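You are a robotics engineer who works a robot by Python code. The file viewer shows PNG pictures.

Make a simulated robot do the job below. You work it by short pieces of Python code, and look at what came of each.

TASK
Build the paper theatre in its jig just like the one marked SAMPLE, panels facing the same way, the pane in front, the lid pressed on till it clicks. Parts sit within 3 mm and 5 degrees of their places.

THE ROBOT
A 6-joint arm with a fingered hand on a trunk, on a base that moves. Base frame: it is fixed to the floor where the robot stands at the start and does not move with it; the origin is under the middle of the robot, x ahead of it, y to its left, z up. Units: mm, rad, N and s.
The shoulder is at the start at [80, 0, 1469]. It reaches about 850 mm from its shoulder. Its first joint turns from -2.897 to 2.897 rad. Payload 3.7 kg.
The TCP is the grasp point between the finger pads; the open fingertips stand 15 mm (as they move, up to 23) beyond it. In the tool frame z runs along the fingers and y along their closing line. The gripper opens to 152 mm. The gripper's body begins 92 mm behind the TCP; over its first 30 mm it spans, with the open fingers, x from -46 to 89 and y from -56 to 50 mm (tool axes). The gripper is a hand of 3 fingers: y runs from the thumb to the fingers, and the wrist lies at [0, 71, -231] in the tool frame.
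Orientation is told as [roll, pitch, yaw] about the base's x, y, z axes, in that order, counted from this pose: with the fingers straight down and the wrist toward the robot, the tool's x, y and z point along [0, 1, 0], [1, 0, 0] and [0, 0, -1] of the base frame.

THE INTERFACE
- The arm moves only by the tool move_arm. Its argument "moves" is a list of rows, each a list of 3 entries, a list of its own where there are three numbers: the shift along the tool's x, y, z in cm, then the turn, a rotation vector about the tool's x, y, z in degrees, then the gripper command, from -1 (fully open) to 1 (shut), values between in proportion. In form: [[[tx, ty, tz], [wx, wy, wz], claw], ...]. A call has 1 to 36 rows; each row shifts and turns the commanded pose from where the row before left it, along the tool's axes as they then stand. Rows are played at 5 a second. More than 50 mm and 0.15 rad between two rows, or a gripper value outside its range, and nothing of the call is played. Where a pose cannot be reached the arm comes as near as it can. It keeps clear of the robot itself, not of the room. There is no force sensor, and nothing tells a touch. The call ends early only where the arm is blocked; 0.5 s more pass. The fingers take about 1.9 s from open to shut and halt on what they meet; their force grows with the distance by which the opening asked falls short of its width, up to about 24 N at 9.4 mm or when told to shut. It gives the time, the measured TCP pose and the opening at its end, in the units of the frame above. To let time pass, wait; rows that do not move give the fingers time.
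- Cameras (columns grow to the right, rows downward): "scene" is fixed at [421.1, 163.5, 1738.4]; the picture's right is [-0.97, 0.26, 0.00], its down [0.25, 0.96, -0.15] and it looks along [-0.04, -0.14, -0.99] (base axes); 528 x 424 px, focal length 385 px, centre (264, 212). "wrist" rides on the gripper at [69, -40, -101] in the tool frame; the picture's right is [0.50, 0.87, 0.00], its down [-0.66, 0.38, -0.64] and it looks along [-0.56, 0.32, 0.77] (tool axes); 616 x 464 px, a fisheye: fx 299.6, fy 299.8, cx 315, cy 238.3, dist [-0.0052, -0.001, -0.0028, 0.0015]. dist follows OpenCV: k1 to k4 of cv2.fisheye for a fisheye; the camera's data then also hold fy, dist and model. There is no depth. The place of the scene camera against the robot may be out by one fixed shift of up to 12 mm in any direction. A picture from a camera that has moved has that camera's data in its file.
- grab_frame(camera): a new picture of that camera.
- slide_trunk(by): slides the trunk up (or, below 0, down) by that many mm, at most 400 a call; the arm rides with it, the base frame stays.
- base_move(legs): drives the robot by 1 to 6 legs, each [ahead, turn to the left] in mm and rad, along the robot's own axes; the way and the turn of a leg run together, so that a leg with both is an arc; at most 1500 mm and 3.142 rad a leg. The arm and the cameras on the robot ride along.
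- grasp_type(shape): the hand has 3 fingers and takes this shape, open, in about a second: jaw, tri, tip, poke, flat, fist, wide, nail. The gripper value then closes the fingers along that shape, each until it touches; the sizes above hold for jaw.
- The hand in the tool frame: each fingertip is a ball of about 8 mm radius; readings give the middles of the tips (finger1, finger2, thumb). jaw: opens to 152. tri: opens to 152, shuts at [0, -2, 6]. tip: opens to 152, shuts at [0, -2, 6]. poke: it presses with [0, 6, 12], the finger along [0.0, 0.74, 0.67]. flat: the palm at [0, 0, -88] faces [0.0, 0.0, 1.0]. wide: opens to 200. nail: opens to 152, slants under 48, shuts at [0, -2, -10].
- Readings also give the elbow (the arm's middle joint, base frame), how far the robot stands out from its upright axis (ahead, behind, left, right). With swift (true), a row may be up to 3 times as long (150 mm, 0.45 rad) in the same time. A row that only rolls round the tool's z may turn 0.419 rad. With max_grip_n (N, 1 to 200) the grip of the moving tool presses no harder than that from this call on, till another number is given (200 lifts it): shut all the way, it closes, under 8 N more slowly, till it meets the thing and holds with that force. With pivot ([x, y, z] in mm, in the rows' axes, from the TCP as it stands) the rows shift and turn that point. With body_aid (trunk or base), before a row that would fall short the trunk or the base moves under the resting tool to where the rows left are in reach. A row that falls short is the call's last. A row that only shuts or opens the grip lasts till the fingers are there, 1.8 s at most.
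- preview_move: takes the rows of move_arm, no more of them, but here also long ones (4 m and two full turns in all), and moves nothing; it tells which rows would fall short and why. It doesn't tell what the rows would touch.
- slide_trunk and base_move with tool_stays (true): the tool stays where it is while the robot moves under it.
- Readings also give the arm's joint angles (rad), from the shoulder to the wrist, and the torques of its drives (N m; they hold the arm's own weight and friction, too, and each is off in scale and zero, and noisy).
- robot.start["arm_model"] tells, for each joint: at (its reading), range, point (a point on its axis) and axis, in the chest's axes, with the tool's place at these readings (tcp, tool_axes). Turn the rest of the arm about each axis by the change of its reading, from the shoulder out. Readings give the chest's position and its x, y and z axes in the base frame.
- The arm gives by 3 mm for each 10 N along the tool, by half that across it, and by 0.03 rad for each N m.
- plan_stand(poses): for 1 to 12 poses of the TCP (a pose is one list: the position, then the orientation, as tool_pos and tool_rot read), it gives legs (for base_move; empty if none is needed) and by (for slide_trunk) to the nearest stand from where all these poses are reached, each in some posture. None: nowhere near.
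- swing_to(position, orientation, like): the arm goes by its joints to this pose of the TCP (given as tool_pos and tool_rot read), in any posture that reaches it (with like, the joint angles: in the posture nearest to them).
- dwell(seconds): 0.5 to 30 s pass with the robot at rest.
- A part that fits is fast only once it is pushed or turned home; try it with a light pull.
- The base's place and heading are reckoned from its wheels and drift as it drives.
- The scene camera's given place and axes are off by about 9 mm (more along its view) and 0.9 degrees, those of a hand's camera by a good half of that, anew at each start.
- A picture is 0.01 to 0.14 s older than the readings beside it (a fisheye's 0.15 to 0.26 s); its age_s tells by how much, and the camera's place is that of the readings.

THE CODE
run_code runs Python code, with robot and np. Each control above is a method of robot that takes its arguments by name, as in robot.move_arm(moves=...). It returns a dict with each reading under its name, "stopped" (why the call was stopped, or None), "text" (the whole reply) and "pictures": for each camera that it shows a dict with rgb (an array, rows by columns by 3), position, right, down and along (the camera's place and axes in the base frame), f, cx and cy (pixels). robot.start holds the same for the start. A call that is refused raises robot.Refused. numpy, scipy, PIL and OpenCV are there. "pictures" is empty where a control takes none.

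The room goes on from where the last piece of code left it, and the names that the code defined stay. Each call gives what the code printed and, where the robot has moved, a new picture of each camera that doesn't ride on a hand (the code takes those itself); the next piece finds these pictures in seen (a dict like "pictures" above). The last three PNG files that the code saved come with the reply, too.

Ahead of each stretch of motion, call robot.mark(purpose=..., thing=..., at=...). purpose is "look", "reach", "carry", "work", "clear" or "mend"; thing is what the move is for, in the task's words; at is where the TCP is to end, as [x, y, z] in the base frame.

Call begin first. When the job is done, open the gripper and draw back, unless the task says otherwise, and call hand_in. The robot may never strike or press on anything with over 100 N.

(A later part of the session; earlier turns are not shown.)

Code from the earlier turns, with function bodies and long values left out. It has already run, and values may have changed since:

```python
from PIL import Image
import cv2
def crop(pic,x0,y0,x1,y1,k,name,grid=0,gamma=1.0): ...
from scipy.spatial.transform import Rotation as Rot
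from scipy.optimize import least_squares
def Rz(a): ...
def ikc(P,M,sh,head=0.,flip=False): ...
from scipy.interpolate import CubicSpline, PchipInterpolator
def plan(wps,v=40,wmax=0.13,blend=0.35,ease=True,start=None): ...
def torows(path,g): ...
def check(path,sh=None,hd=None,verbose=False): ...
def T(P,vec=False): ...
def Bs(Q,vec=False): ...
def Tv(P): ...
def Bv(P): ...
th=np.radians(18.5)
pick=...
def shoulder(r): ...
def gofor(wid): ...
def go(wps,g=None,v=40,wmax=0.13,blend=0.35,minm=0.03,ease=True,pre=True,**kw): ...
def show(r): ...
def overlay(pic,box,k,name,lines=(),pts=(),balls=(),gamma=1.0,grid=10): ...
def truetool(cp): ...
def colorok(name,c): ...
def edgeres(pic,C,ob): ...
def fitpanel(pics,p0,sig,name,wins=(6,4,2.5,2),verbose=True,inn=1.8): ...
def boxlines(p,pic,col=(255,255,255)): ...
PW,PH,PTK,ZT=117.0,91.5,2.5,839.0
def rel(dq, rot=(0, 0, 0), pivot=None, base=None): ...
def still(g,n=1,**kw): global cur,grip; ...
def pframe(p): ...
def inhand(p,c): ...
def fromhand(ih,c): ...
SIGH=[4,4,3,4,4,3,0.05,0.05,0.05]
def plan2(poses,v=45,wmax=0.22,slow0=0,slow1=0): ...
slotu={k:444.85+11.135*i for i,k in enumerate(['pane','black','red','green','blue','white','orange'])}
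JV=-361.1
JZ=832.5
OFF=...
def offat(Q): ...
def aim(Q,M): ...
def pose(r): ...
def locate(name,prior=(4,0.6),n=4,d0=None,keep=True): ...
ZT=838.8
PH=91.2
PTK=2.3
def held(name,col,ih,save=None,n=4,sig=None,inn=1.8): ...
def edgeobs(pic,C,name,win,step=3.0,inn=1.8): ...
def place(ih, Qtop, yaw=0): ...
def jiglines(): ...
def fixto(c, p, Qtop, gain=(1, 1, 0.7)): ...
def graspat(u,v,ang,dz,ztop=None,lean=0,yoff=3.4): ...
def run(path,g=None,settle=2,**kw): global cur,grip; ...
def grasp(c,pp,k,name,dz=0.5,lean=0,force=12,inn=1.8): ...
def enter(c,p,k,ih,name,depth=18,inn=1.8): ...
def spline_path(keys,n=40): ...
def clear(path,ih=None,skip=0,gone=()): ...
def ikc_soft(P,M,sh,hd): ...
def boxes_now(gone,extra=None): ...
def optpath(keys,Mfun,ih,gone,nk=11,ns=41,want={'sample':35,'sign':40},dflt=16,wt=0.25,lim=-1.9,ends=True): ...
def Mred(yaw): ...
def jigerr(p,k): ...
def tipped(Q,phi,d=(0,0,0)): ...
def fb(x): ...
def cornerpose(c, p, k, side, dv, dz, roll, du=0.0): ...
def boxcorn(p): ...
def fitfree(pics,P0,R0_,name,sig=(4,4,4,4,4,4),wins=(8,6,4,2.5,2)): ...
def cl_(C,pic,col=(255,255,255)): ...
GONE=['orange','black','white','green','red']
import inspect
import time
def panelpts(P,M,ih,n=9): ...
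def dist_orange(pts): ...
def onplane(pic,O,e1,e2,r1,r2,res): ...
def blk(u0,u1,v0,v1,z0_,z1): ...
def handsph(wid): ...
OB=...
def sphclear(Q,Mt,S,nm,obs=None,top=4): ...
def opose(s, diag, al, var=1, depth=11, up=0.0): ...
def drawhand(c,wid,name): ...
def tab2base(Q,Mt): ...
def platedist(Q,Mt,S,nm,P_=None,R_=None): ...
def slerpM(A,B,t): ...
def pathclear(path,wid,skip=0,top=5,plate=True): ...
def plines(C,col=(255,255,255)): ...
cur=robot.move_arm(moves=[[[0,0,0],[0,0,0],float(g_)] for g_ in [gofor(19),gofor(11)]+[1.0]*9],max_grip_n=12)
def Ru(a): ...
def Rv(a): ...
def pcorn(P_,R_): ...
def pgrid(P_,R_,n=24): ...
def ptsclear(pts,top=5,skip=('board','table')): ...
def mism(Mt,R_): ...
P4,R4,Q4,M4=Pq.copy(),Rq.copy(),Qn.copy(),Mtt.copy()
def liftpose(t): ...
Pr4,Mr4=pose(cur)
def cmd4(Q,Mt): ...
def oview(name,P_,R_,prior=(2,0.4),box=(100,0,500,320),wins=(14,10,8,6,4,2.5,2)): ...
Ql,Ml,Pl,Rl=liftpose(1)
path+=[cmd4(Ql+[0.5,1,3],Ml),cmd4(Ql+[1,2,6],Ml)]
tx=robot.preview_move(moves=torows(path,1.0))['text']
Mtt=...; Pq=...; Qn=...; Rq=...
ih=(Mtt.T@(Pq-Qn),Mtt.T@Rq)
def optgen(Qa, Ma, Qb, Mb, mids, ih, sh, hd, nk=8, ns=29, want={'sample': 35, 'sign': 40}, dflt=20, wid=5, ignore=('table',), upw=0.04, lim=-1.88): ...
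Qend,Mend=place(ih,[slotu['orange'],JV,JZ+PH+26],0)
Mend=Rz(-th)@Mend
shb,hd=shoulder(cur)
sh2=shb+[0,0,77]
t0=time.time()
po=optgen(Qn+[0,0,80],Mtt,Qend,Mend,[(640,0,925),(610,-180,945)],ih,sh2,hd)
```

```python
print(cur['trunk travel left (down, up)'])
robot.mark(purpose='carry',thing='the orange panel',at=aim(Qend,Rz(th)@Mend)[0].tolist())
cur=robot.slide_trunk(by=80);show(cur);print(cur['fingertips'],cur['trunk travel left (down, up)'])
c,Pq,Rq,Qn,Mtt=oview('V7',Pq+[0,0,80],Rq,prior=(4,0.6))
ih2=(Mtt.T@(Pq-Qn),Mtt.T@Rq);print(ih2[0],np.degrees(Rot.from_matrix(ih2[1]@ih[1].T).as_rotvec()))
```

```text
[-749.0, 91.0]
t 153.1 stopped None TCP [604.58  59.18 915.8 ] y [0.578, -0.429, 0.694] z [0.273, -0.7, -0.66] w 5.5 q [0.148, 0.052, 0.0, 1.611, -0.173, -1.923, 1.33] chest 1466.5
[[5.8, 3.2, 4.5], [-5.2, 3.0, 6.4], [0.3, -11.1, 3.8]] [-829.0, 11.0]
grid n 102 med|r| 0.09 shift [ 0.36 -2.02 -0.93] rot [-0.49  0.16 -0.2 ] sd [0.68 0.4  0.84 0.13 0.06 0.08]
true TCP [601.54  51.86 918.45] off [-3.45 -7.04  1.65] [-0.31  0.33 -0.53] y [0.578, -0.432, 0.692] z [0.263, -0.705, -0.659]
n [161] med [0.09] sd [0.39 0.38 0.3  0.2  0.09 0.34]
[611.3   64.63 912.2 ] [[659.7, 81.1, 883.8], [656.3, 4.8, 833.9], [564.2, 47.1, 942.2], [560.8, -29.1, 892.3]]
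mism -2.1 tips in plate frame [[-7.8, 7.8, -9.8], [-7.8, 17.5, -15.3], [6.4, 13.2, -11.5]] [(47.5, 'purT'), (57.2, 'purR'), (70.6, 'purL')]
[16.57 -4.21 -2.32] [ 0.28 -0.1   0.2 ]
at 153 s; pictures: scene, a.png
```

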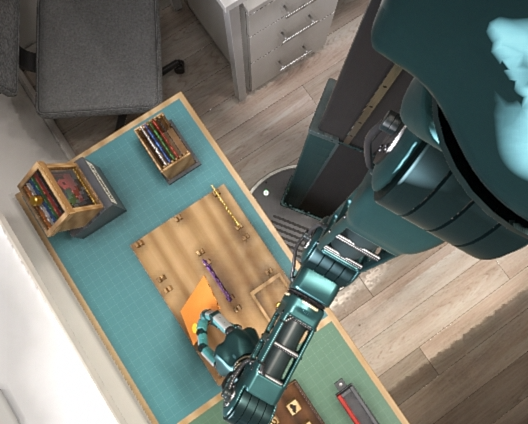

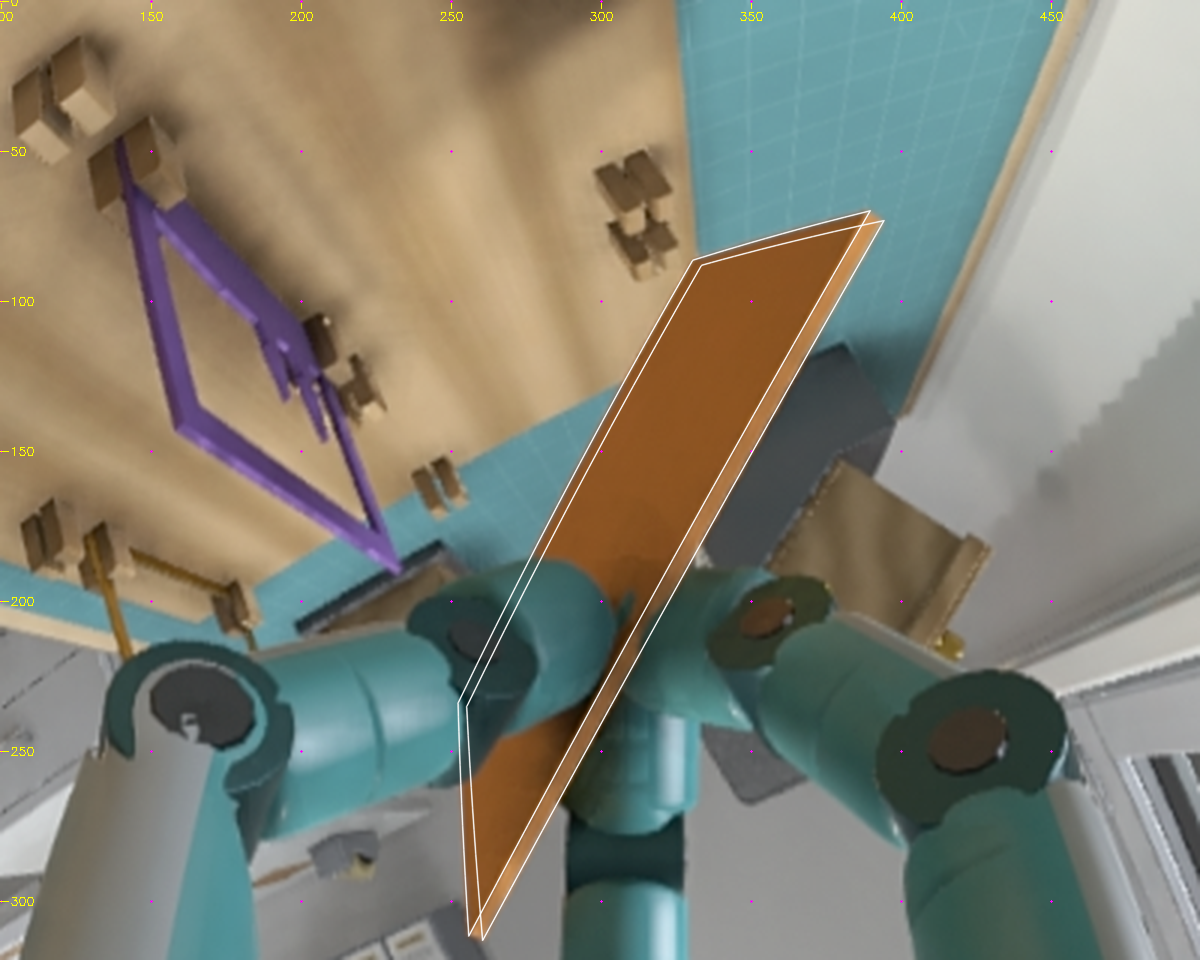

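```python
ih=ih2;GONE.append('orangeLow')
cm=[aim(Q,Rz(th)@M) for Q,M in po]
Pn,Mn=pose(cur);dP=Pn-cm[0][0];dR=Rot.from_matrix(Mn@cm[0][1].T).as_rotvec();print(Tv(dP),np.degrees(dR))
cm=[(P+dP*max(0,1-i/8),Rot.from_rotvec(dR*max(0,1-i/8)).as_matrix()@M) for i,(P,M) in enumerate(cm)]
path=plan2(cm[1:],v=24,wmax=0.105);check(path)
tx=robot.preview_move(moves=torows(path,1.0))['text'];print(tx)
if tx.startswith('every') and len(path)<=34:
    run(path,1.0,settle=3)
    c=locate('V8');p,obs=fitpanel([c],fromhand(ih,c),SIGH,'orange');ih2=inhand(p,c);print(ih2[0],np.degrees(Rot.from_matrix(ih2[1]@ih[1].T).as_rotvec()));jigerr(p,'orange')
    overlay(c,(220,30,450,330),4,'a.png',lines=boxlines(p,c)+jiglines(),gamma=0.75)
```

```text
[-0.67 -0.06 -0.29] [ 0.84 -0.24  0.37]
rows 27 min margin 0.08 max joint step 0.09 end q [ 1.72  0.14  1.67  0.49 -1.24  1.86]
every row is in reach
fingertips at the last pose, as now bent (base frame): [[591.0, -167.0, 936.0], [588.0, -157.0, 932.0], [602.0, -157.0, 935.0]]
t 159.1 stopped None TCP [ 512.87 -337.37  939.8 ] y [-1.0, -0.003, 0.024] z [-0.021, -0.348, -0.937] w 5.5 q [1.726, 0.131, 0.0, 1.665, 0.496, -1.232, 1.852] chest 1466.5
   err to aim [-0.49  0.91 -1.39] [ 0.03 -0.38  0.04] tips [[5.8, 3.2, 4.5], [-5.2, 3.0, 6.4], [0.3, -11.1, 3.8]]
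grid n 342 med|r| 0.10 shift [ 0.06 -1.31  0.78] rot [ 0.01 -0.   -0.14] sd [0.36 0.16 0.14 0.03 0.06 0.01]
true TCP [ 504.77 -348.16  942.14] off [-6.18 -9.41  1.63] [ 0.64  0.15 -0.35] y [-1.0, 0.002, 0.026] z [-0.026, -0.337, -0.941]
orange fit [ 508.92 -364.34  950.08   -0.81   -1.61    0.91  117.     91.2     2.3 ] sd [0.18 0.68 0.54 0.23 0.14 0.54 0.05 0.05 0.05]
   {(4, 5): (17, 0.02), (6, 7): (5, 0.03), (0, 2): (69, -0.03), (5, 7): (35, 0.03)} med 0.35
[17.93 -3.97 -2.13] [ 0.62 -0.76  0.85]
bottom corners rel slot: R [-0.96 -1.82 25.5 ] L [ 0.65 -1.84 27.35] top [ -2.74  -3.24 111.28] ypr [-0.81 -1.61  0.91]
at 159 s; pictures: scene, a.png
```

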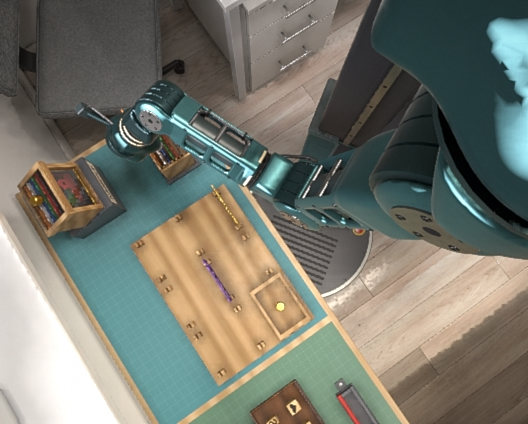

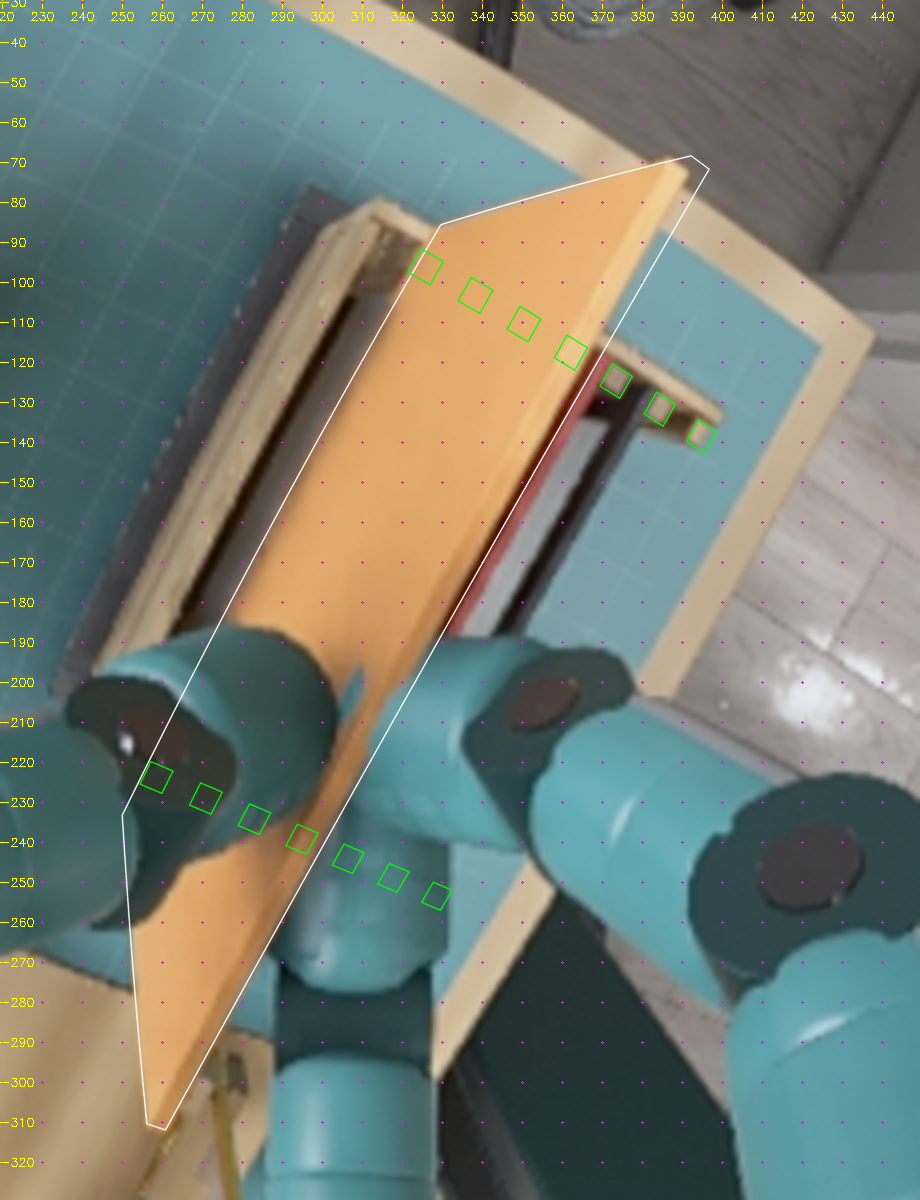

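```python
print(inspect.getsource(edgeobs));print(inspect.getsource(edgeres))
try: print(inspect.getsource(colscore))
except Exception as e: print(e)
crop(c,300,55,410,135,10,'a.png',10,1.0);crop(c,240,160,330,320,7,'b.png',10,1.0)
```

```text
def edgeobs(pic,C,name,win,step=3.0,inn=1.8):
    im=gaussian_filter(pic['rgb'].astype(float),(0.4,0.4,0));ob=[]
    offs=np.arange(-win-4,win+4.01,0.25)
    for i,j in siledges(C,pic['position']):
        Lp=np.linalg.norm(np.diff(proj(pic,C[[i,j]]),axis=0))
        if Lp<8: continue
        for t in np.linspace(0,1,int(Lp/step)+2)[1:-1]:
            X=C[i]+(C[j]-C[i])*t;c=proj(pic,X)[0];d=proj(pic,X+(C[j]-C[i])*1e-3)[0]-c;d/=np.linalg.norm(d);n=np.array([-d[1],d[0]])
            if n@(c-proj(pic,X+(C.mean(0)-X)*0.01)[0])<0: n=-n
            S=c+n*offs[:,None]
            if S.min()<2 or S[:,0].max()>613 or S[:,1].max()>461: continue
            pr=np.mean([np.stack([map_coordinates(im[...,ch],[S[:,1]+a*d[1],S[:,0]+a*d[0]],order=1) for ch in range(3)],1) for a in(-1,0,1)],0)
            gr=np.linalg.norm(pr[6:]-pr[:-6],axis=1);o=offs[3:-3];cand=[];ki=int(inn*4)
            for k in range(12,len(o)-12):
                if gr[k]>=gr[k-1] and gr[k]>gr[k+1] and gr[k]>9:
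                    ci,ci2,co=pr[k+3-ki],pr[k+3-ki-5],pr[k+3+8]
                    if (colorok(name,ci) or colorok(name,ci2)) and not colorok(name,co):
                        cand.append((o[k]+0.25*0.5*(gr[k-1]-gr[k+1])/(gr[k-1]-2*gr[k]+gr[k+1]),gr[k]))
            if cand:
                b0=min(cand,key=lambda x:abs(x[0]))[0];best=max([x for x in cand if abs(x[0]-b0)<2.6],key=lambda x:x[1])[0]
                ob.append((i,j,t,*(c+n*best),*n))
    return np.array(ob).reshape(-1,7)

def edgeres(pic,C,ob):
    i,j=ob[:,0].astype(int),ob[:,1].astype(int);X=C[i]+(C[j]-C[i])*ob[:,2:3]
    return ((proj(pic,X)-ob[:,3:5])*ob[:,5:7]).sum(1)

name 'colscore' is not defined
at 159 s; pictures: a.png, b.png
```

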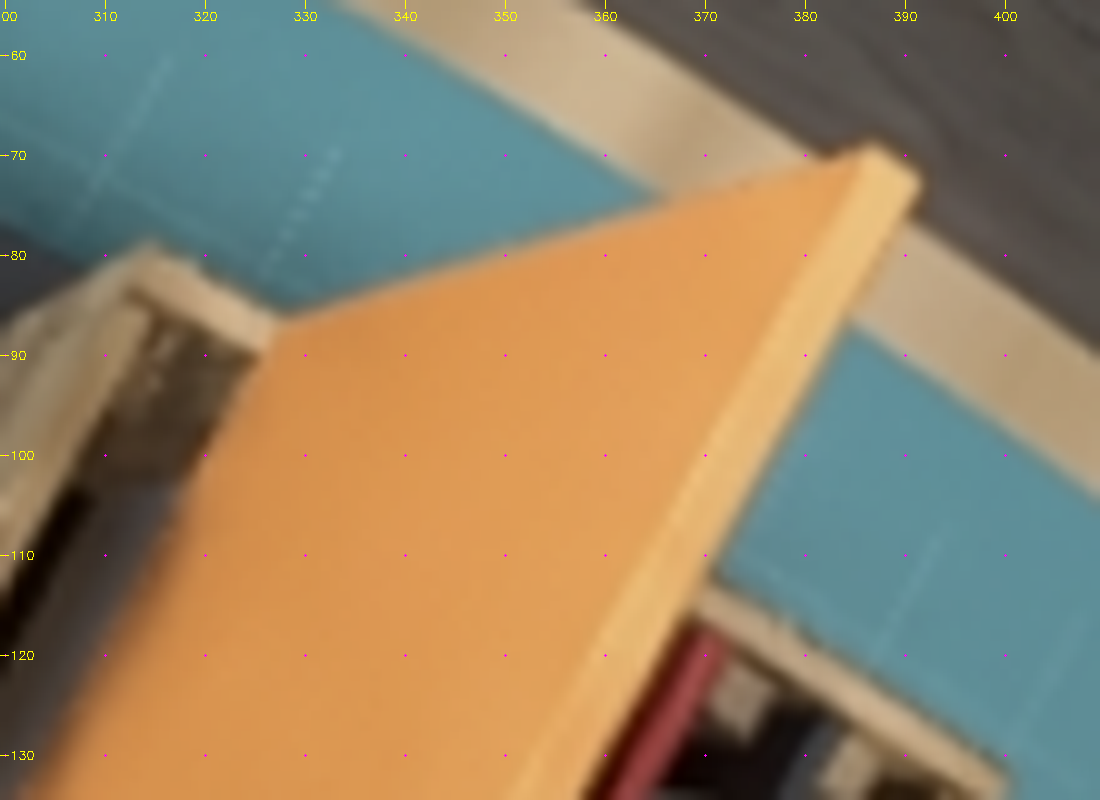

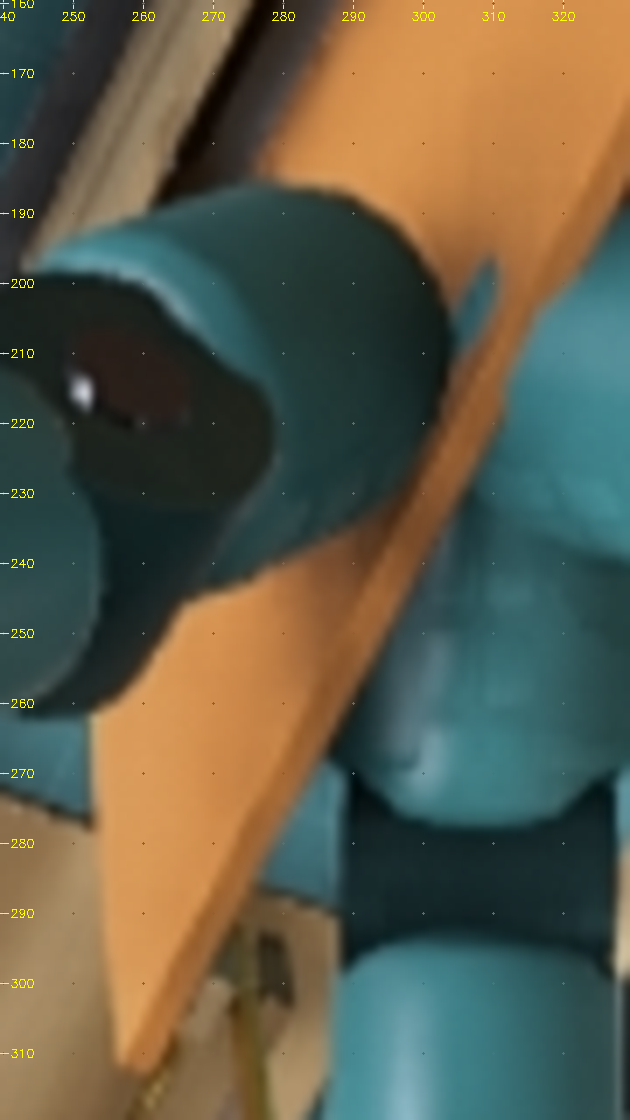

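```python
im=c['rgb']
for xy in[(380,85),(365,112),(350,100),(390,80),(322,84),(300,265),(265,290),(282,262),(314,118),(312,117),(310,116),(308,115),(306,114),(250,290),(355,137)]: print(xy,np.round(im[xy[1],xy[0]]))
_colorok0=colorok
def colorok(name,c_):
    if name=='orange':
        r,g,b=c_;return _colorok0(name,c_) or (r>205 and r-b>88 and r>g+28)
    return _colorok0(name,c_)
p,obs=fitpanel([c],fromhand(ih,c),SIGH,'orange');ih2=inhand(p,c);print(ih2[0],np.degrees(Rot.from_matrix(ih2[1]@ih[1].T).as_rotvec()));jigerr(p,'orange')
overlay(c,(230,50,410,320),5,'a.png',lines=boxlines(p,c)+jiglines(),gamma=0.9)
I=np.array(Image.open('a.png'))
for o in obs[0]: cv2.circle(I,(int((o[3]-230+.5)*5),int((o[4]-50+.5)*5)),2,(0,0,255),-1)
Image.fromarray(I).save('a.png')
```

```text
(380, 85) [234 188 120]
(365, 112) [231 182 113]
(350, 100) [222 156  86]
(390, 80) [196 169 134]
(322, 84) [182 162 132]
(300, 265) [ 99 135 143]
(265, 290) [210 143  78]
(282, 262) [180 118  64]
(314, 118) [172 113  63]
(312, 117) [132  89  58]
(310, 116) [83 69 61]
(308, 115) [64 55 48]
(306, 114) [58 48 38]
(250, 290) [168 141 102]
(355, 137) [213 160  99]
orange fit [ 509.43 -362.88  949.58    0.26   -1.14    0.73  117.     91.2     2.3 ] sd [0.14 0.45 0.44 0.16 0.12 0.37 0.05 0.05 0.05]
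   {(4, 5): (20, -0.02), (6, 7): (14, -0.01), (0, 2): (70, -0.04), (5, 7): (34, 0.07)} med 0.13
[16.39 -4.49 -2.17] [ 0.53 -0.56 -0.31]
bottom corners rel slot: R [-0.14 -0.61 25.16] L [-0.7  -0.62 26.65] top [ -2.23  -1.78 110.78] ypr [ 0.26 -1.14  0.73]
at 159 s; pictures: a.png
```

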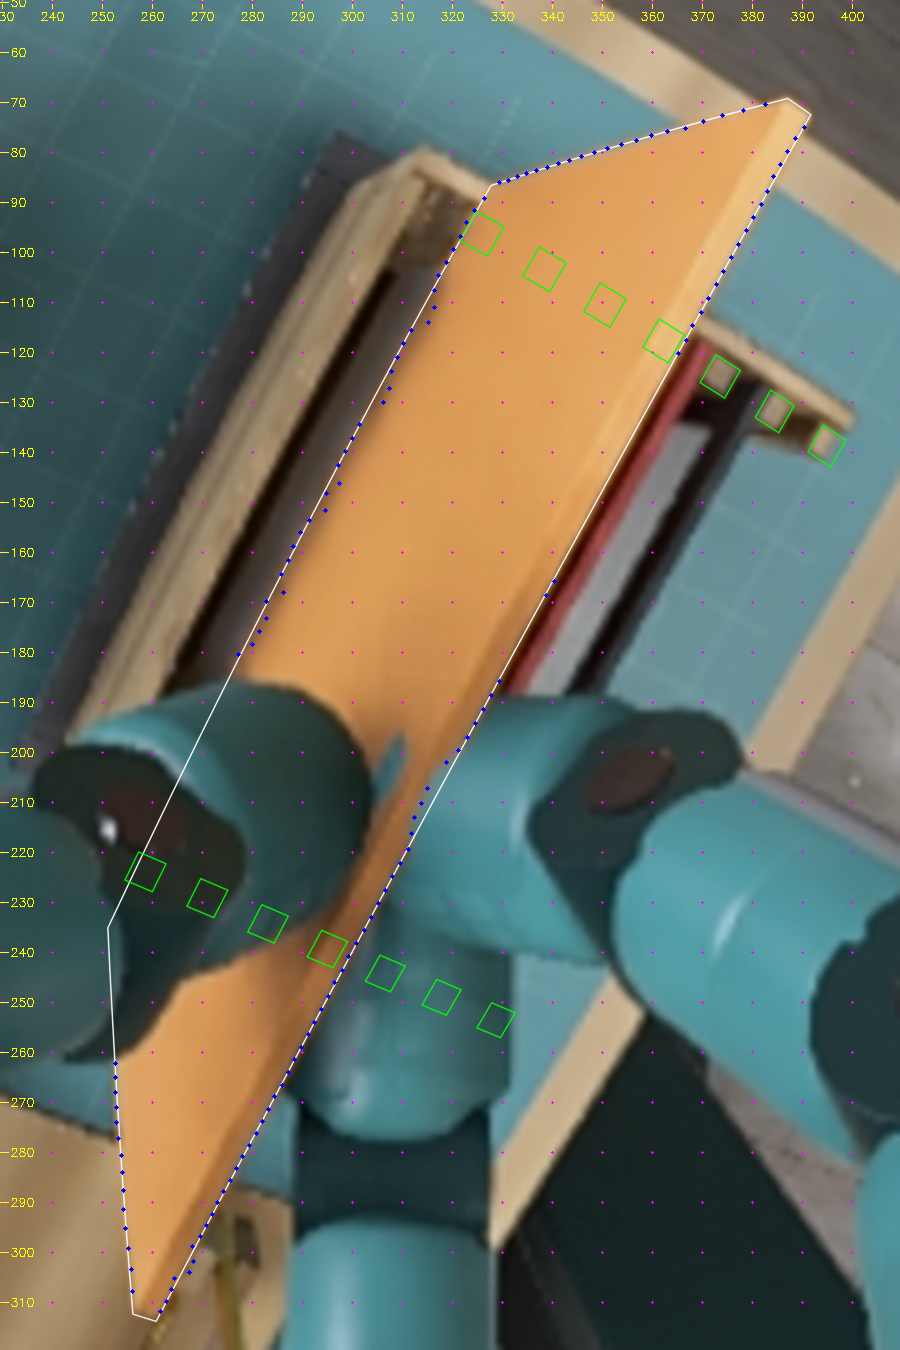

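```python
ih=ih2
robot.mark(purpose='carry',thing='the orange panel',at=Bs([slotu['orange']-4,JV+14,856]).tolist())
A=cornerpose(c,p,'orange',+1,-2.0,8,3.2,du=0.3);B=cornerpose(c,p,'orange',+1,-2.0,-3.5,3.2,du=0.3)
go([A,B],v=7,settle=3)
c,p,ih2=held('V9','orange',ih);jigerr(p,'orange')
overlay(c,(220,40,440,330),4,'a.png',lines=boxlines(p,c)+jiglines(),gamma=0.8)
```

```text
rows 5 min margin 0.77 max joint step 0.05 end q [ 1.69  0.09  1.61  0.46 -1.08  1.8 ]
t 160.8 stopped None TCP [ 515.47 -334.02  913.5 ] y [-0.999, -0.0, 0.045] z [-0.041, -0.405, -0.913] w 5.5 q [1.681, 0.093, 0.0, 1.595, 0.461, -1.079, 1.81] chest 1466.5
   err to aim [2.06 0.28 0.15] [0.36 0.09 0.23] tips [[5.8, 3.2, 4.5], [-5.2, 3.0, 6.4], [0.3, -11.1, 3.8]]
grid n 263 med|r| 0.12 shift [-0.16 -0.78  0.76] rot [-0.    0.07 -0.07] sd [0.39 0.17 0.15 0.03 0.07 0.02]
true TCP [ 508.65 -343.16  914.12] off [-6.7  -9.08  1.65] [ 0.61  0.18 -0.29] y [-0.999, 0.003, 0.046] z [-0.044, -0.394, -0.918]
orange fit [ 513.59 -357.49  922.5     0.42    0.52   -2.51  117.     91.2     2.3 ] sd [0.15 0.49 0.44 0.16 0.13 0.42 0.05 0.05 0.05]
   {(4, 5): (20, -0.01), (6, 7): (15, -0.02), (0, 2): (91, -0.01), (5, 7): (33, 1.02)} med 0.16
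in hand [16.54 -4.59 -2.27] tilt(deg about tool x,y,z) [-0.43 -0.29 -0.26] tips [[5.8, 3.2, 4.5], [-5.2, 3.0, 6.4], [0.3, -11.1, 3.8]] 5.5
bottom corners rel slot: R [ 1.59 -0.32  1.45] L [ 0.68 -0.44 -3.66] top [ 1.93  3.61 83.7 ] ypr [ 0.42  0.52 -2.51]
at 161 s; pictures: scene, a.png
```

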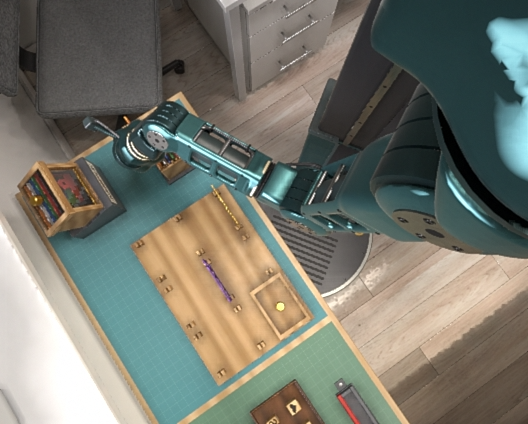

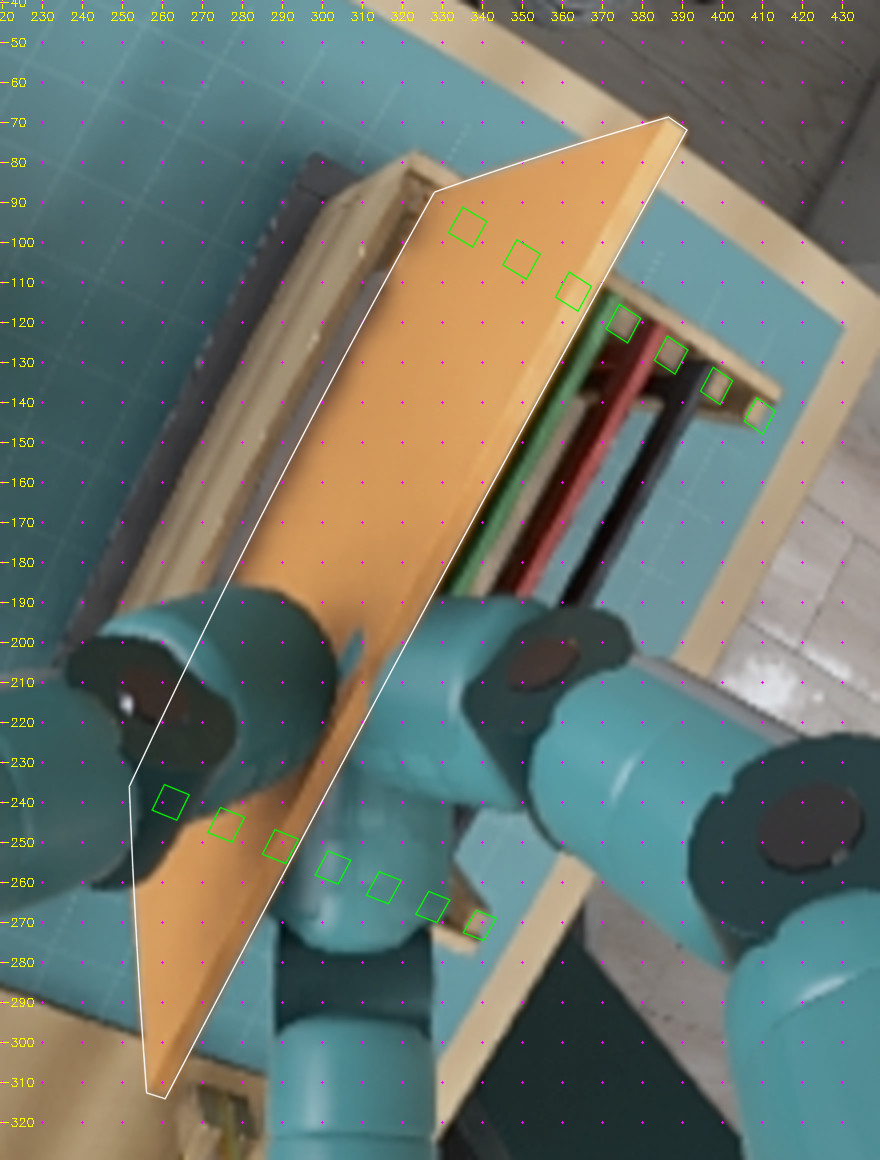

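```python
A=cornerpose(c,p,'orange',+1,0.4,-4,2.4,du=0.2);B=cornerpose(c,p,'orange',+1,0.4,-6.5,0.4,du=0.2);C_=cornerpose(c,p,'orange',+1,0.3,-11,0.2,du=0.2)
path=[pose(cur),A,A]+plan([B,C_],v=3.5,wmax=0.025,start=A,ease=False)[1:]
check(path);run(path,1.0,settle=3)
c,p,ih2=held('V10','orange',ih);jigerr(p,'orange')
overlay(c,(220,40,440,330),4,'a.png',lines=boxlines(p,c)+jiglines(),gamma=0.8)
```

```text
rows 5 min margin 0.91 max joint step 0.02 end q [ 1.71  0.12  1.54  0.5  -1.09  1.79]
t 162.5 stopped None TCP [ 514.27 -335.09  902.2 ] y [-0.999, 0.006, 0.035] z [-0.035, -0.376, -0.926] w 5.5 q [1.698, 0.11, 0.0, 1.546, 0.489, -1.073, 1.798] chest 1466.5
   err to aim [ 0.47  1.62 -1.2 ] [-0.59  0.05 -0.03] tips [[5.8, 3.2, 4.5], [-5.2, 3.0, 6.4], [0.3, -11.1, 3.8]]
grid n 275 med|r| 0.11 shift [-0.75 -0.54  0.02] rot [-0.02 -0.05 -0.01] sd [0.31 0.15 0.12 0.03 0.06 0.01]
true TCP [ 507.08 -344.87  904.56] off [-7.18 -9.1   1.  ] [ 0.59  0.08 -0.25] y [-0.999, 0.012, 0.037] z [-0.039, -0.366, -0.93]
orange fit [ 511.77 -359.41  912.61   -0.13   -0.3    -0.98  117.     91.2     2.3 ] sd [0.14 0.46 0.43 0.16 0.11 0.39 0.05 0.05 0.05]
   {(4, 5): (20, -0.01), (6, 7): (14, -0.0), (0, 2): (84, 0.0), (5, 7): (31, 0.07)} med 0.10
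in hand [16.49 -4.56 -2.34] tilt(deg about tool x,y,z) [-0.19 -0.08 -0.15] tips [[5.8, 3.2, 4.5], [-5.2, 3.0, 6.4], [0.3, -11.1, 3.8]] 5.5
bottom corners rel slot: R [  0.45   0.13 -10.07] L [  0.72   0.11 -12.08] top [ 0.11  1.69 73.81] ypr [-0.13 -0.3  -0.98]
at 163 s; pictures: scene, a.png
```

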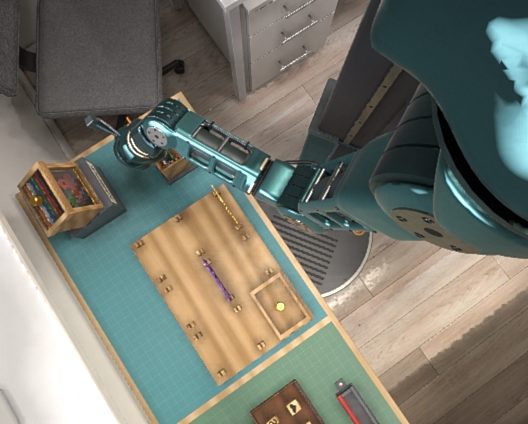

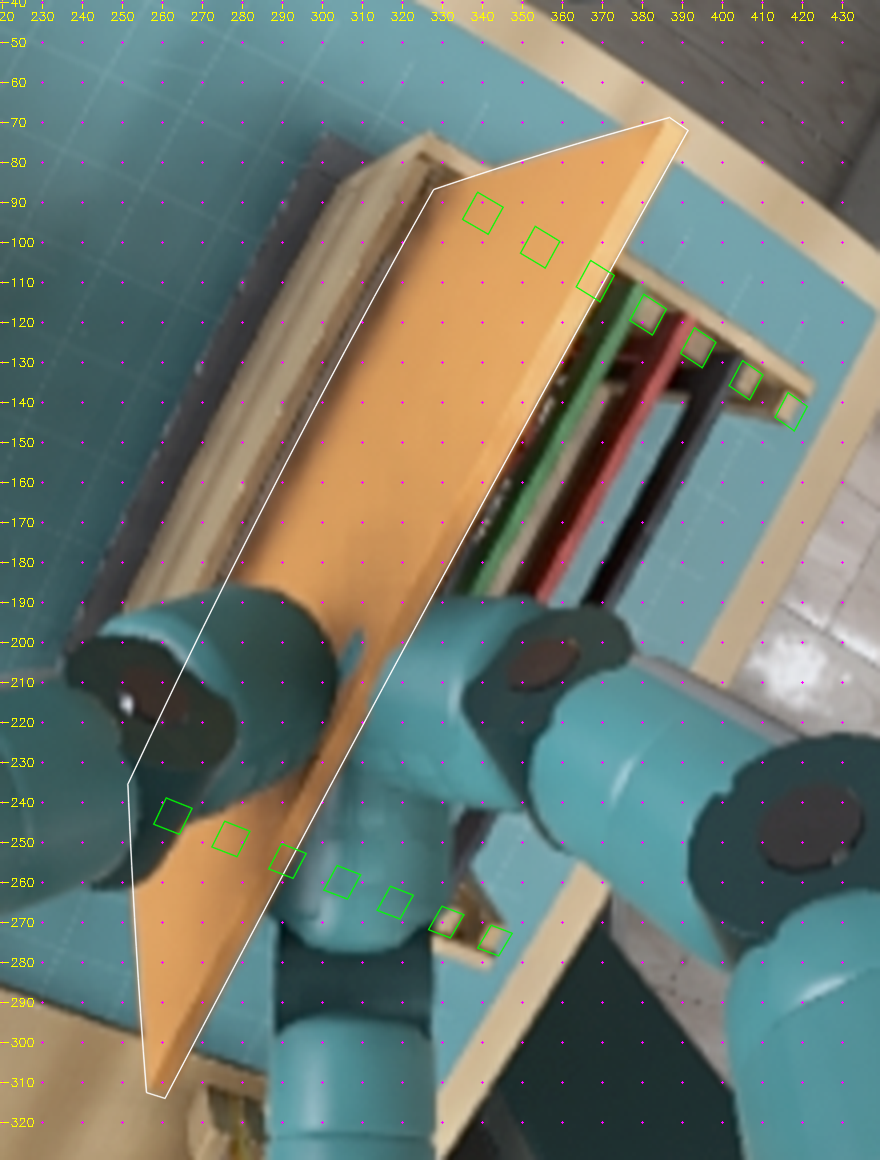

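```python
A=fixto(c,p,[slotu['orange']+0.2,JV,900],gain=(1,1,1));B=fixto(c,p,[slotu['orange']+0.2,JV,867.5],gain=(1,1,1))
go([A,B],v=13,settle=0)
robot.mark(purpose='clear',thing='the orange panel',at=rel([0,0,40])[0].tolist())
still(gofor(12),4)
c=locate('V11')
p,obs=fitpanel([c],np.r_[slotu['orange'],JV,838.4,0,0,0,PW,PH,PTK],[2,2,6,1,1,1,.05,.05,.05],'orange');jigerr(p,'orange')
overlay(c,(200,20,470,330),4,'a.png',lines=boxlines(p,c)+jiglines(),gamma=0.75)
```

```text
rows 5 min margin 0.89 max joint step 0.05 end q [ 1.71  0.15  1.34  0.55 -0.95  1.7 ]
t 164.0 stopped None TCP [ 513.03 -337.21  858.1 ] y [-0.999, 0.007, 0.039] z [-0.039, -0.359, -0.933] w 5.5 q [1.707, 0.145, 0.0, 1.337, 0.548, -0.941, 1.698] chest 1466.5
   err to aim [-1.25  0.13 -0.63] [ 0.06 -0.09 -0.11] tips [[5.8, 3.2, 4.5], [-5.2, 3.0, 6.4], [0.3, -11.1, 3.8]]
t 165.5 stopped None TCP [ 513.19 -337.37  858.  ] y [-0.999, 0.007, 0.039] z [-0.039, -0.359, -0.933] w 11.9 q [1.707, 0.145, 0.0, 1.335, 0.548, -0.941, 1.698] chest 1466.5
   tips [[12.1, 7.1, 6.1], [-12.0, 6.7, 6.2], [-0.4, -14.5, 6.6]]
grid n 196 med|r| 0.09 shift [ 0.42 -1.97 -0.49] rot [ 0.06  0.04 -0.05] sd [0.28 0.13 0.12 0.03 0.06 0.02]
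true TCP [ 506.77 -347.52  859.4 ] off [-6.47 -9.96 -0.05] [ 0.64  0.12 -0.26] y [-0.999, 0.01, 0.042] z [-0.043, -0.348, -0.936]
orange fit [ 511.4  -361.62  836.87   -0.35    0.33   -0.05  117.     91.2     2.3 ] sd [0.44 0.76 1.58 0.27 0.91 0.9  0.05 0.05 0.05]
   {(4, 5): (5, -0.06), (6, 7): (5, 0.12), (0, 2): (48, -0.02)} med 0.11
bottom corners rel slot: R [ -1.14  -0.6  -86.77] L [ -0.43  -0.61 -86.88] top [-0.26 -0.52 -1.93] ypr [-0.35  0.33 -0.05]
at 166 s; pictures: scene, a.png
```

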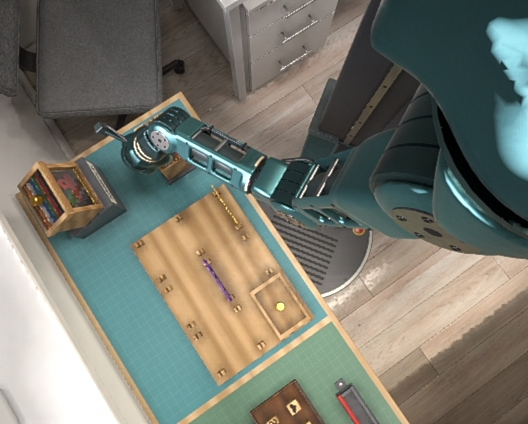

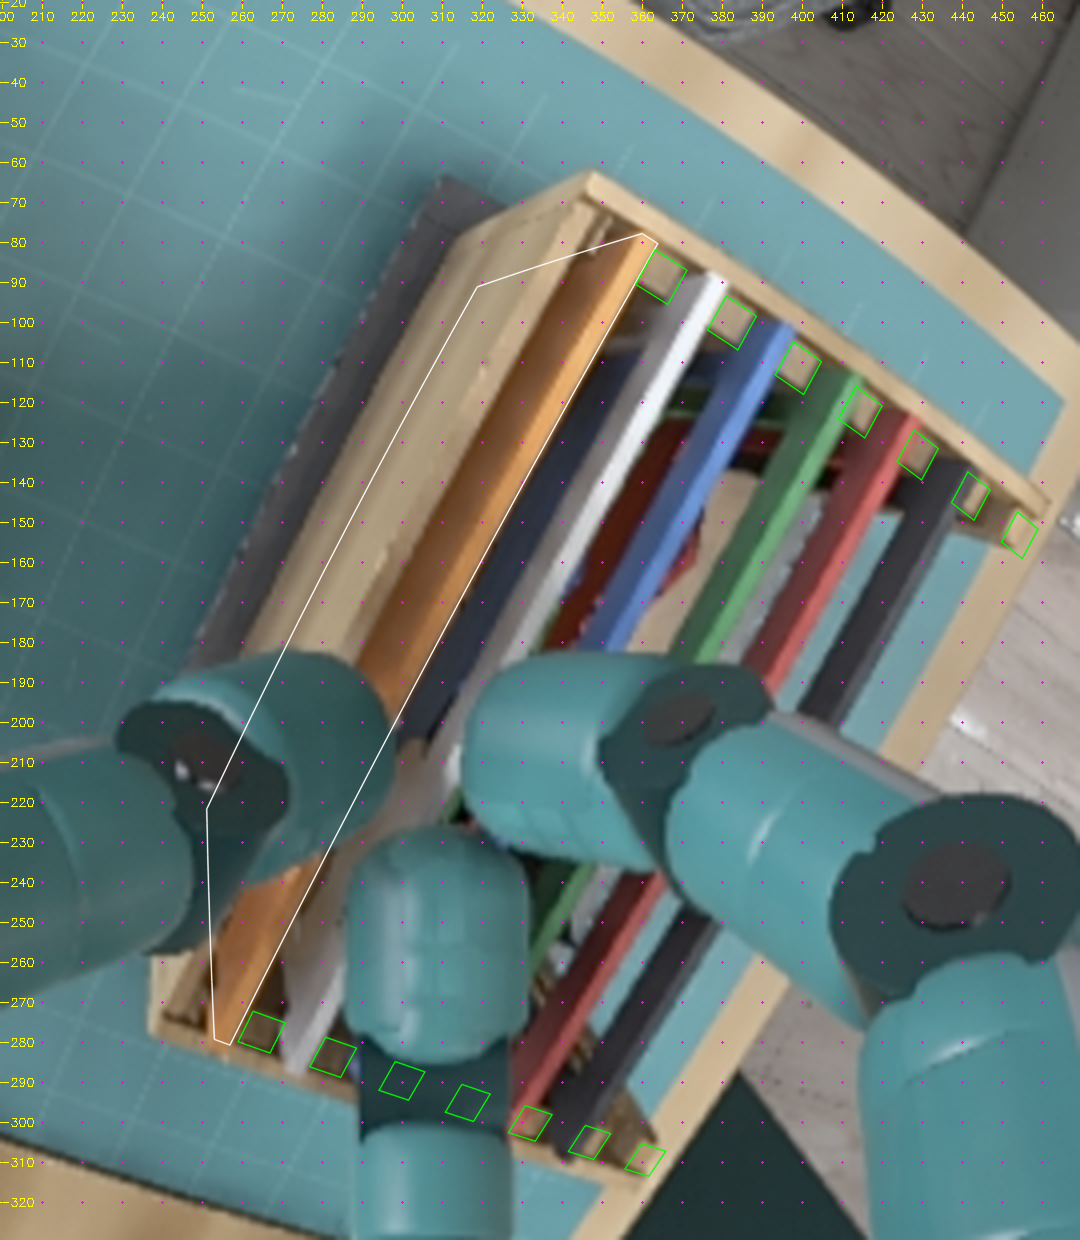

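```python
nOFF=len(OFF)
print(pick['pane'])
Qh,Mh=graspat(*pick['pane'],0,27)
E=aim(Qh,Mh);Pn,Mn=pose(cur)
wps=[rel([0,6,24]),(Bs([478,-250,897]),slerpM(Mn,E[1],0.55)),(E[0]+Bv([2,-14,14]),E[1]),E]
pa=plan(wps,v=40,wmax=0.13);check(pa);pathclear(pa,30,skip=1,plate=False)
print(ikc(*aim(Qh-[0,0,27],Mh),*shoulder(cur)),ikc(*aim(Qh+[0,0,10],Mh),*shoulder(cur)),ikc(*aim([441,JV,945],Mh),*shoulder(cur)),ikc(*aim([441,JV,850],Mh),*shoulder(cur)))
gs=[gofor(12)]*2+[gofor(32)]*(len(pa)-3)
tx=robot.preview_move(moves=torows(pa,gs))['text'];print(tx)
if tx.startswith('every'):
    robot.mark(purpose='reach',thing='the pane',at=aim(Qh-[0,0,27],Mh)[0].tolist())
    run(pa,gs,settle=3)
    c=locate('P1')
    pu,obs=fitpanel([c],np.r_[pick['pane'],ZT,0,0,0,PW,PH,PTK],[3,3,1,1.5,1.5,0.3,.05,.05,.05],'pane',inn=1.2)
    overlay(c,(220,40,440,330),4,'a.png',lines=boxlines(pu,c),gamma=0.8)
```

```text
(437.0, -142.1)
rows 7 min margin 0.61 max joint step 0.15 end q [ 1.82 -0.29  1.87  0.67 -1.35  1.84]
[((14.7, 'f20j'), 'pane'), ((19.6, 'f20j'), 'jig'), ((76.4, 'thumb2j'), 'sample'), ((103.8, 'f10j'), 'board'), ((108.0, 'thumb1'), 'purT')]
[ 1.82 -0.28  1.75  0.68 -1.27  1.78] [ 1.82 -0.29  1.91  0.66 -1.37  1.86] [ 1.98  0.34  1.44  0.68 -1.6   1.84] [ 1.98  0.38  1.01  0.71 -1.3   1.59]
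every row is in reach
fingertips at the last pose, as now bent (base frame): [[455.0, -4.0, 858.0], [447.0, 18.0, 858.0], [471.0, 14.0, 858.0]]
t 167.6 stopped None TCP [ 440.16 -135.27  862.  ] y [-1.0, -0.006, -0.0] z [0.0, -0.01, -1.0] w 33.2 q [1.801, -0.29, 0.0, 1.857, 0.661, -1.328, 1.848] chest 1466.5
   err to aim [ 1.27  0.51 -3.18] [-0.01  0.02  0.1 ] tips [[21.3, 11.5, 6.3], [-21.7, 11.4, 5.9], [-0.5, -25.0, 5.8]]
grid n 97 med|r| 0.11 shift [ 0.83  0.4  -0.57] rot [ 0.21  0.18 -0.04] sd [0.51 0.29 0.36 0.06 0.11 0.02]
true TCP [ 434.72 -141.3   864.64] off [-4.66 -5.41  0.44] [ 0.77  0.19 -0.3 ] y [-1.0, -0.002, 0.003] z [-0.003, 0.002, -1.0]
pane fit [ 437.64 -142.65  838.21   -0.06    0.31   -0.01  117.     91.2     2.29] sd [0.23 0.27 0.78 0.15 0.25 0.27 0.05 0.05 0.05]
   {(0, 1): (7, 0.02), (6, 7): (12, 0.73), (0, 2): (62, 0.02), (5, 7): (7, -0.03)} med 0.11
at 168 s; pictures: scene, a.png
```

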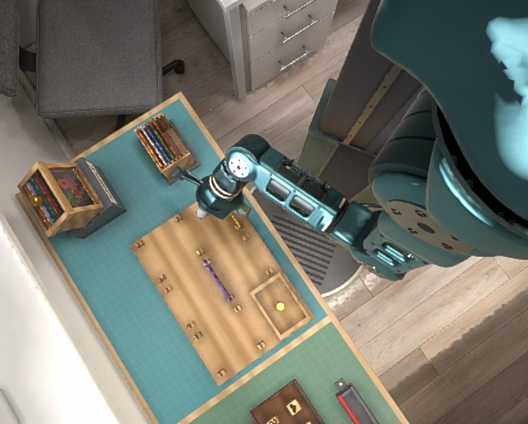

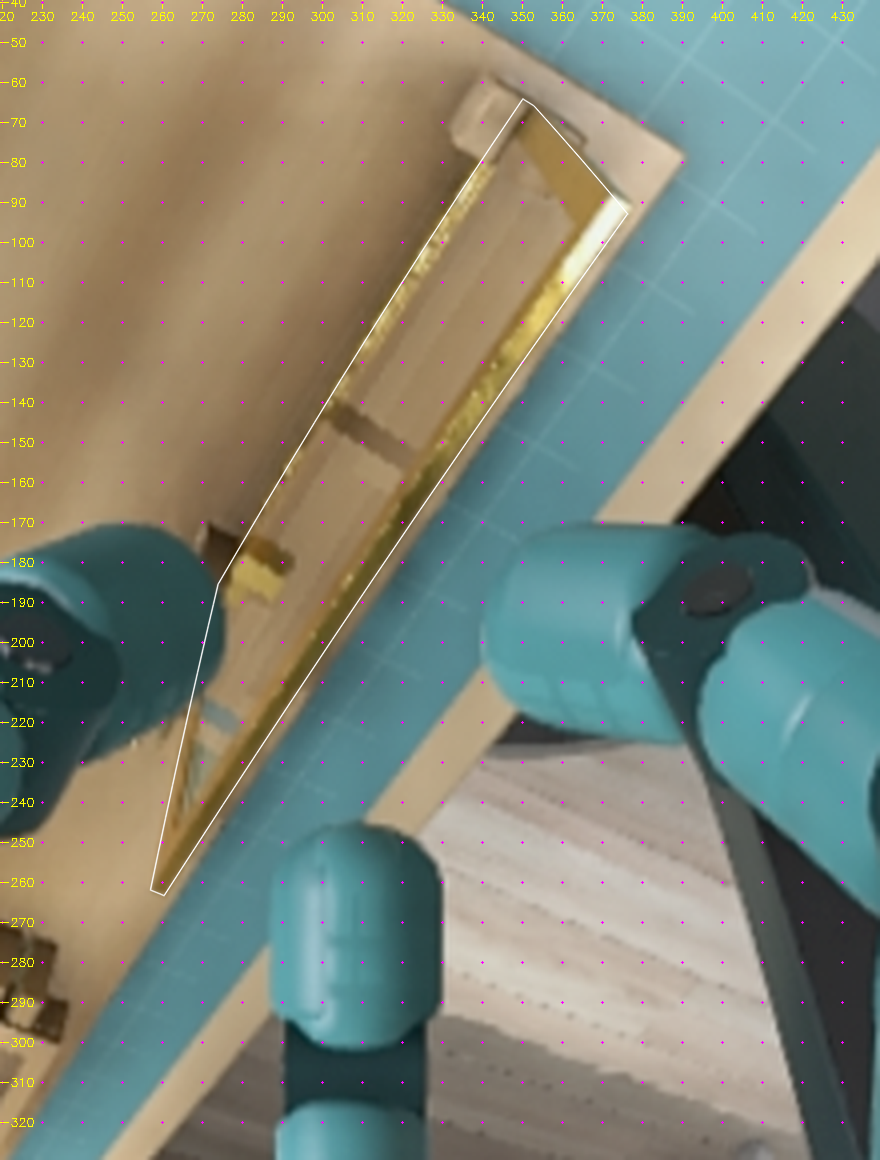

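```python
pu[2]=838.6
c,p,ih=grasp(c,pu,'pane','P2',dz=0.5,inn=1.2)
overlay(c,(220,40,440,330),4,'a.png',lines=boxlines(p,c),gamma=0.8)
```

```text
rows 4 min margin 0.67 max joint step 0.04 end q [ 1.82 -0.28  1.75  0.69 -1.27  1.77]
t 168.8 stopped None TCP [ 437.44 -136.78  837.5 ] y [-1.0, -0.006, -0.0] z [0.0, -0.01, -1.0] w 33.2 q [1.812, -0.274, 0.0, 1.749, 0.681, -1.262, 1.78] chest 1466.5
   err to aim [-1.46  0.45 -1.16] [0.2  0.19 0.13] tips [[21.3, 11.5, 6.3], [-21.7, 11.4, 5.9], [-0.5, -25.0, 5.8]]
t 171.4 stopped None TCP [ 437.38 -136.66  837.6 ] y [-1.0, -0.006, -0.0] z [0.0, -0.01, -1.0] w 1.9 q [1.813, -0.274, 0.0, 1.751, 0.681, -1.262, 1.78] chest 1466.5
   tips [[6.5, 4.1, 6.2], [-5.8, 2.8, 6.4], [-0.6, -11.1, 5.8]]
grid n 43 med|r| 0.07 shift [-1.87  0.31  0.13] rot [0.03 0.02 0.11] sd [0.67 0.32 0.34 0.08 0.18 0.03]
true TCP [ 432.87 -142.56  839.38] off [-7.01 -5.59  0.73] [ 0.68  0.1  -0.17] y [-1.0, -0.001, 0.001] z [-0.001, 0.001, -1.0]
pane fit [ 436.55 -142.8   838.18   -0.35   -0.85   -0.6   117.     91.2     2.29] sd [0.34 0.24 0.99 0.21 0.22 0.52 0.05 0.05 0.05]
   {(0, 1): (9, 0.05), (6, 7): (8, 1.1), (0, 2): (49, -0.02), (5, 7): (14, 0.37)} med 0.14
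in hand [ 0.25 -3.67  1.19] [[0.007, -1.0, -0.012], [-1.0, -0.007, 0.016], [-0.016, 0.012, -1.0]]
at 171 s; pictures: scene, a.png
```

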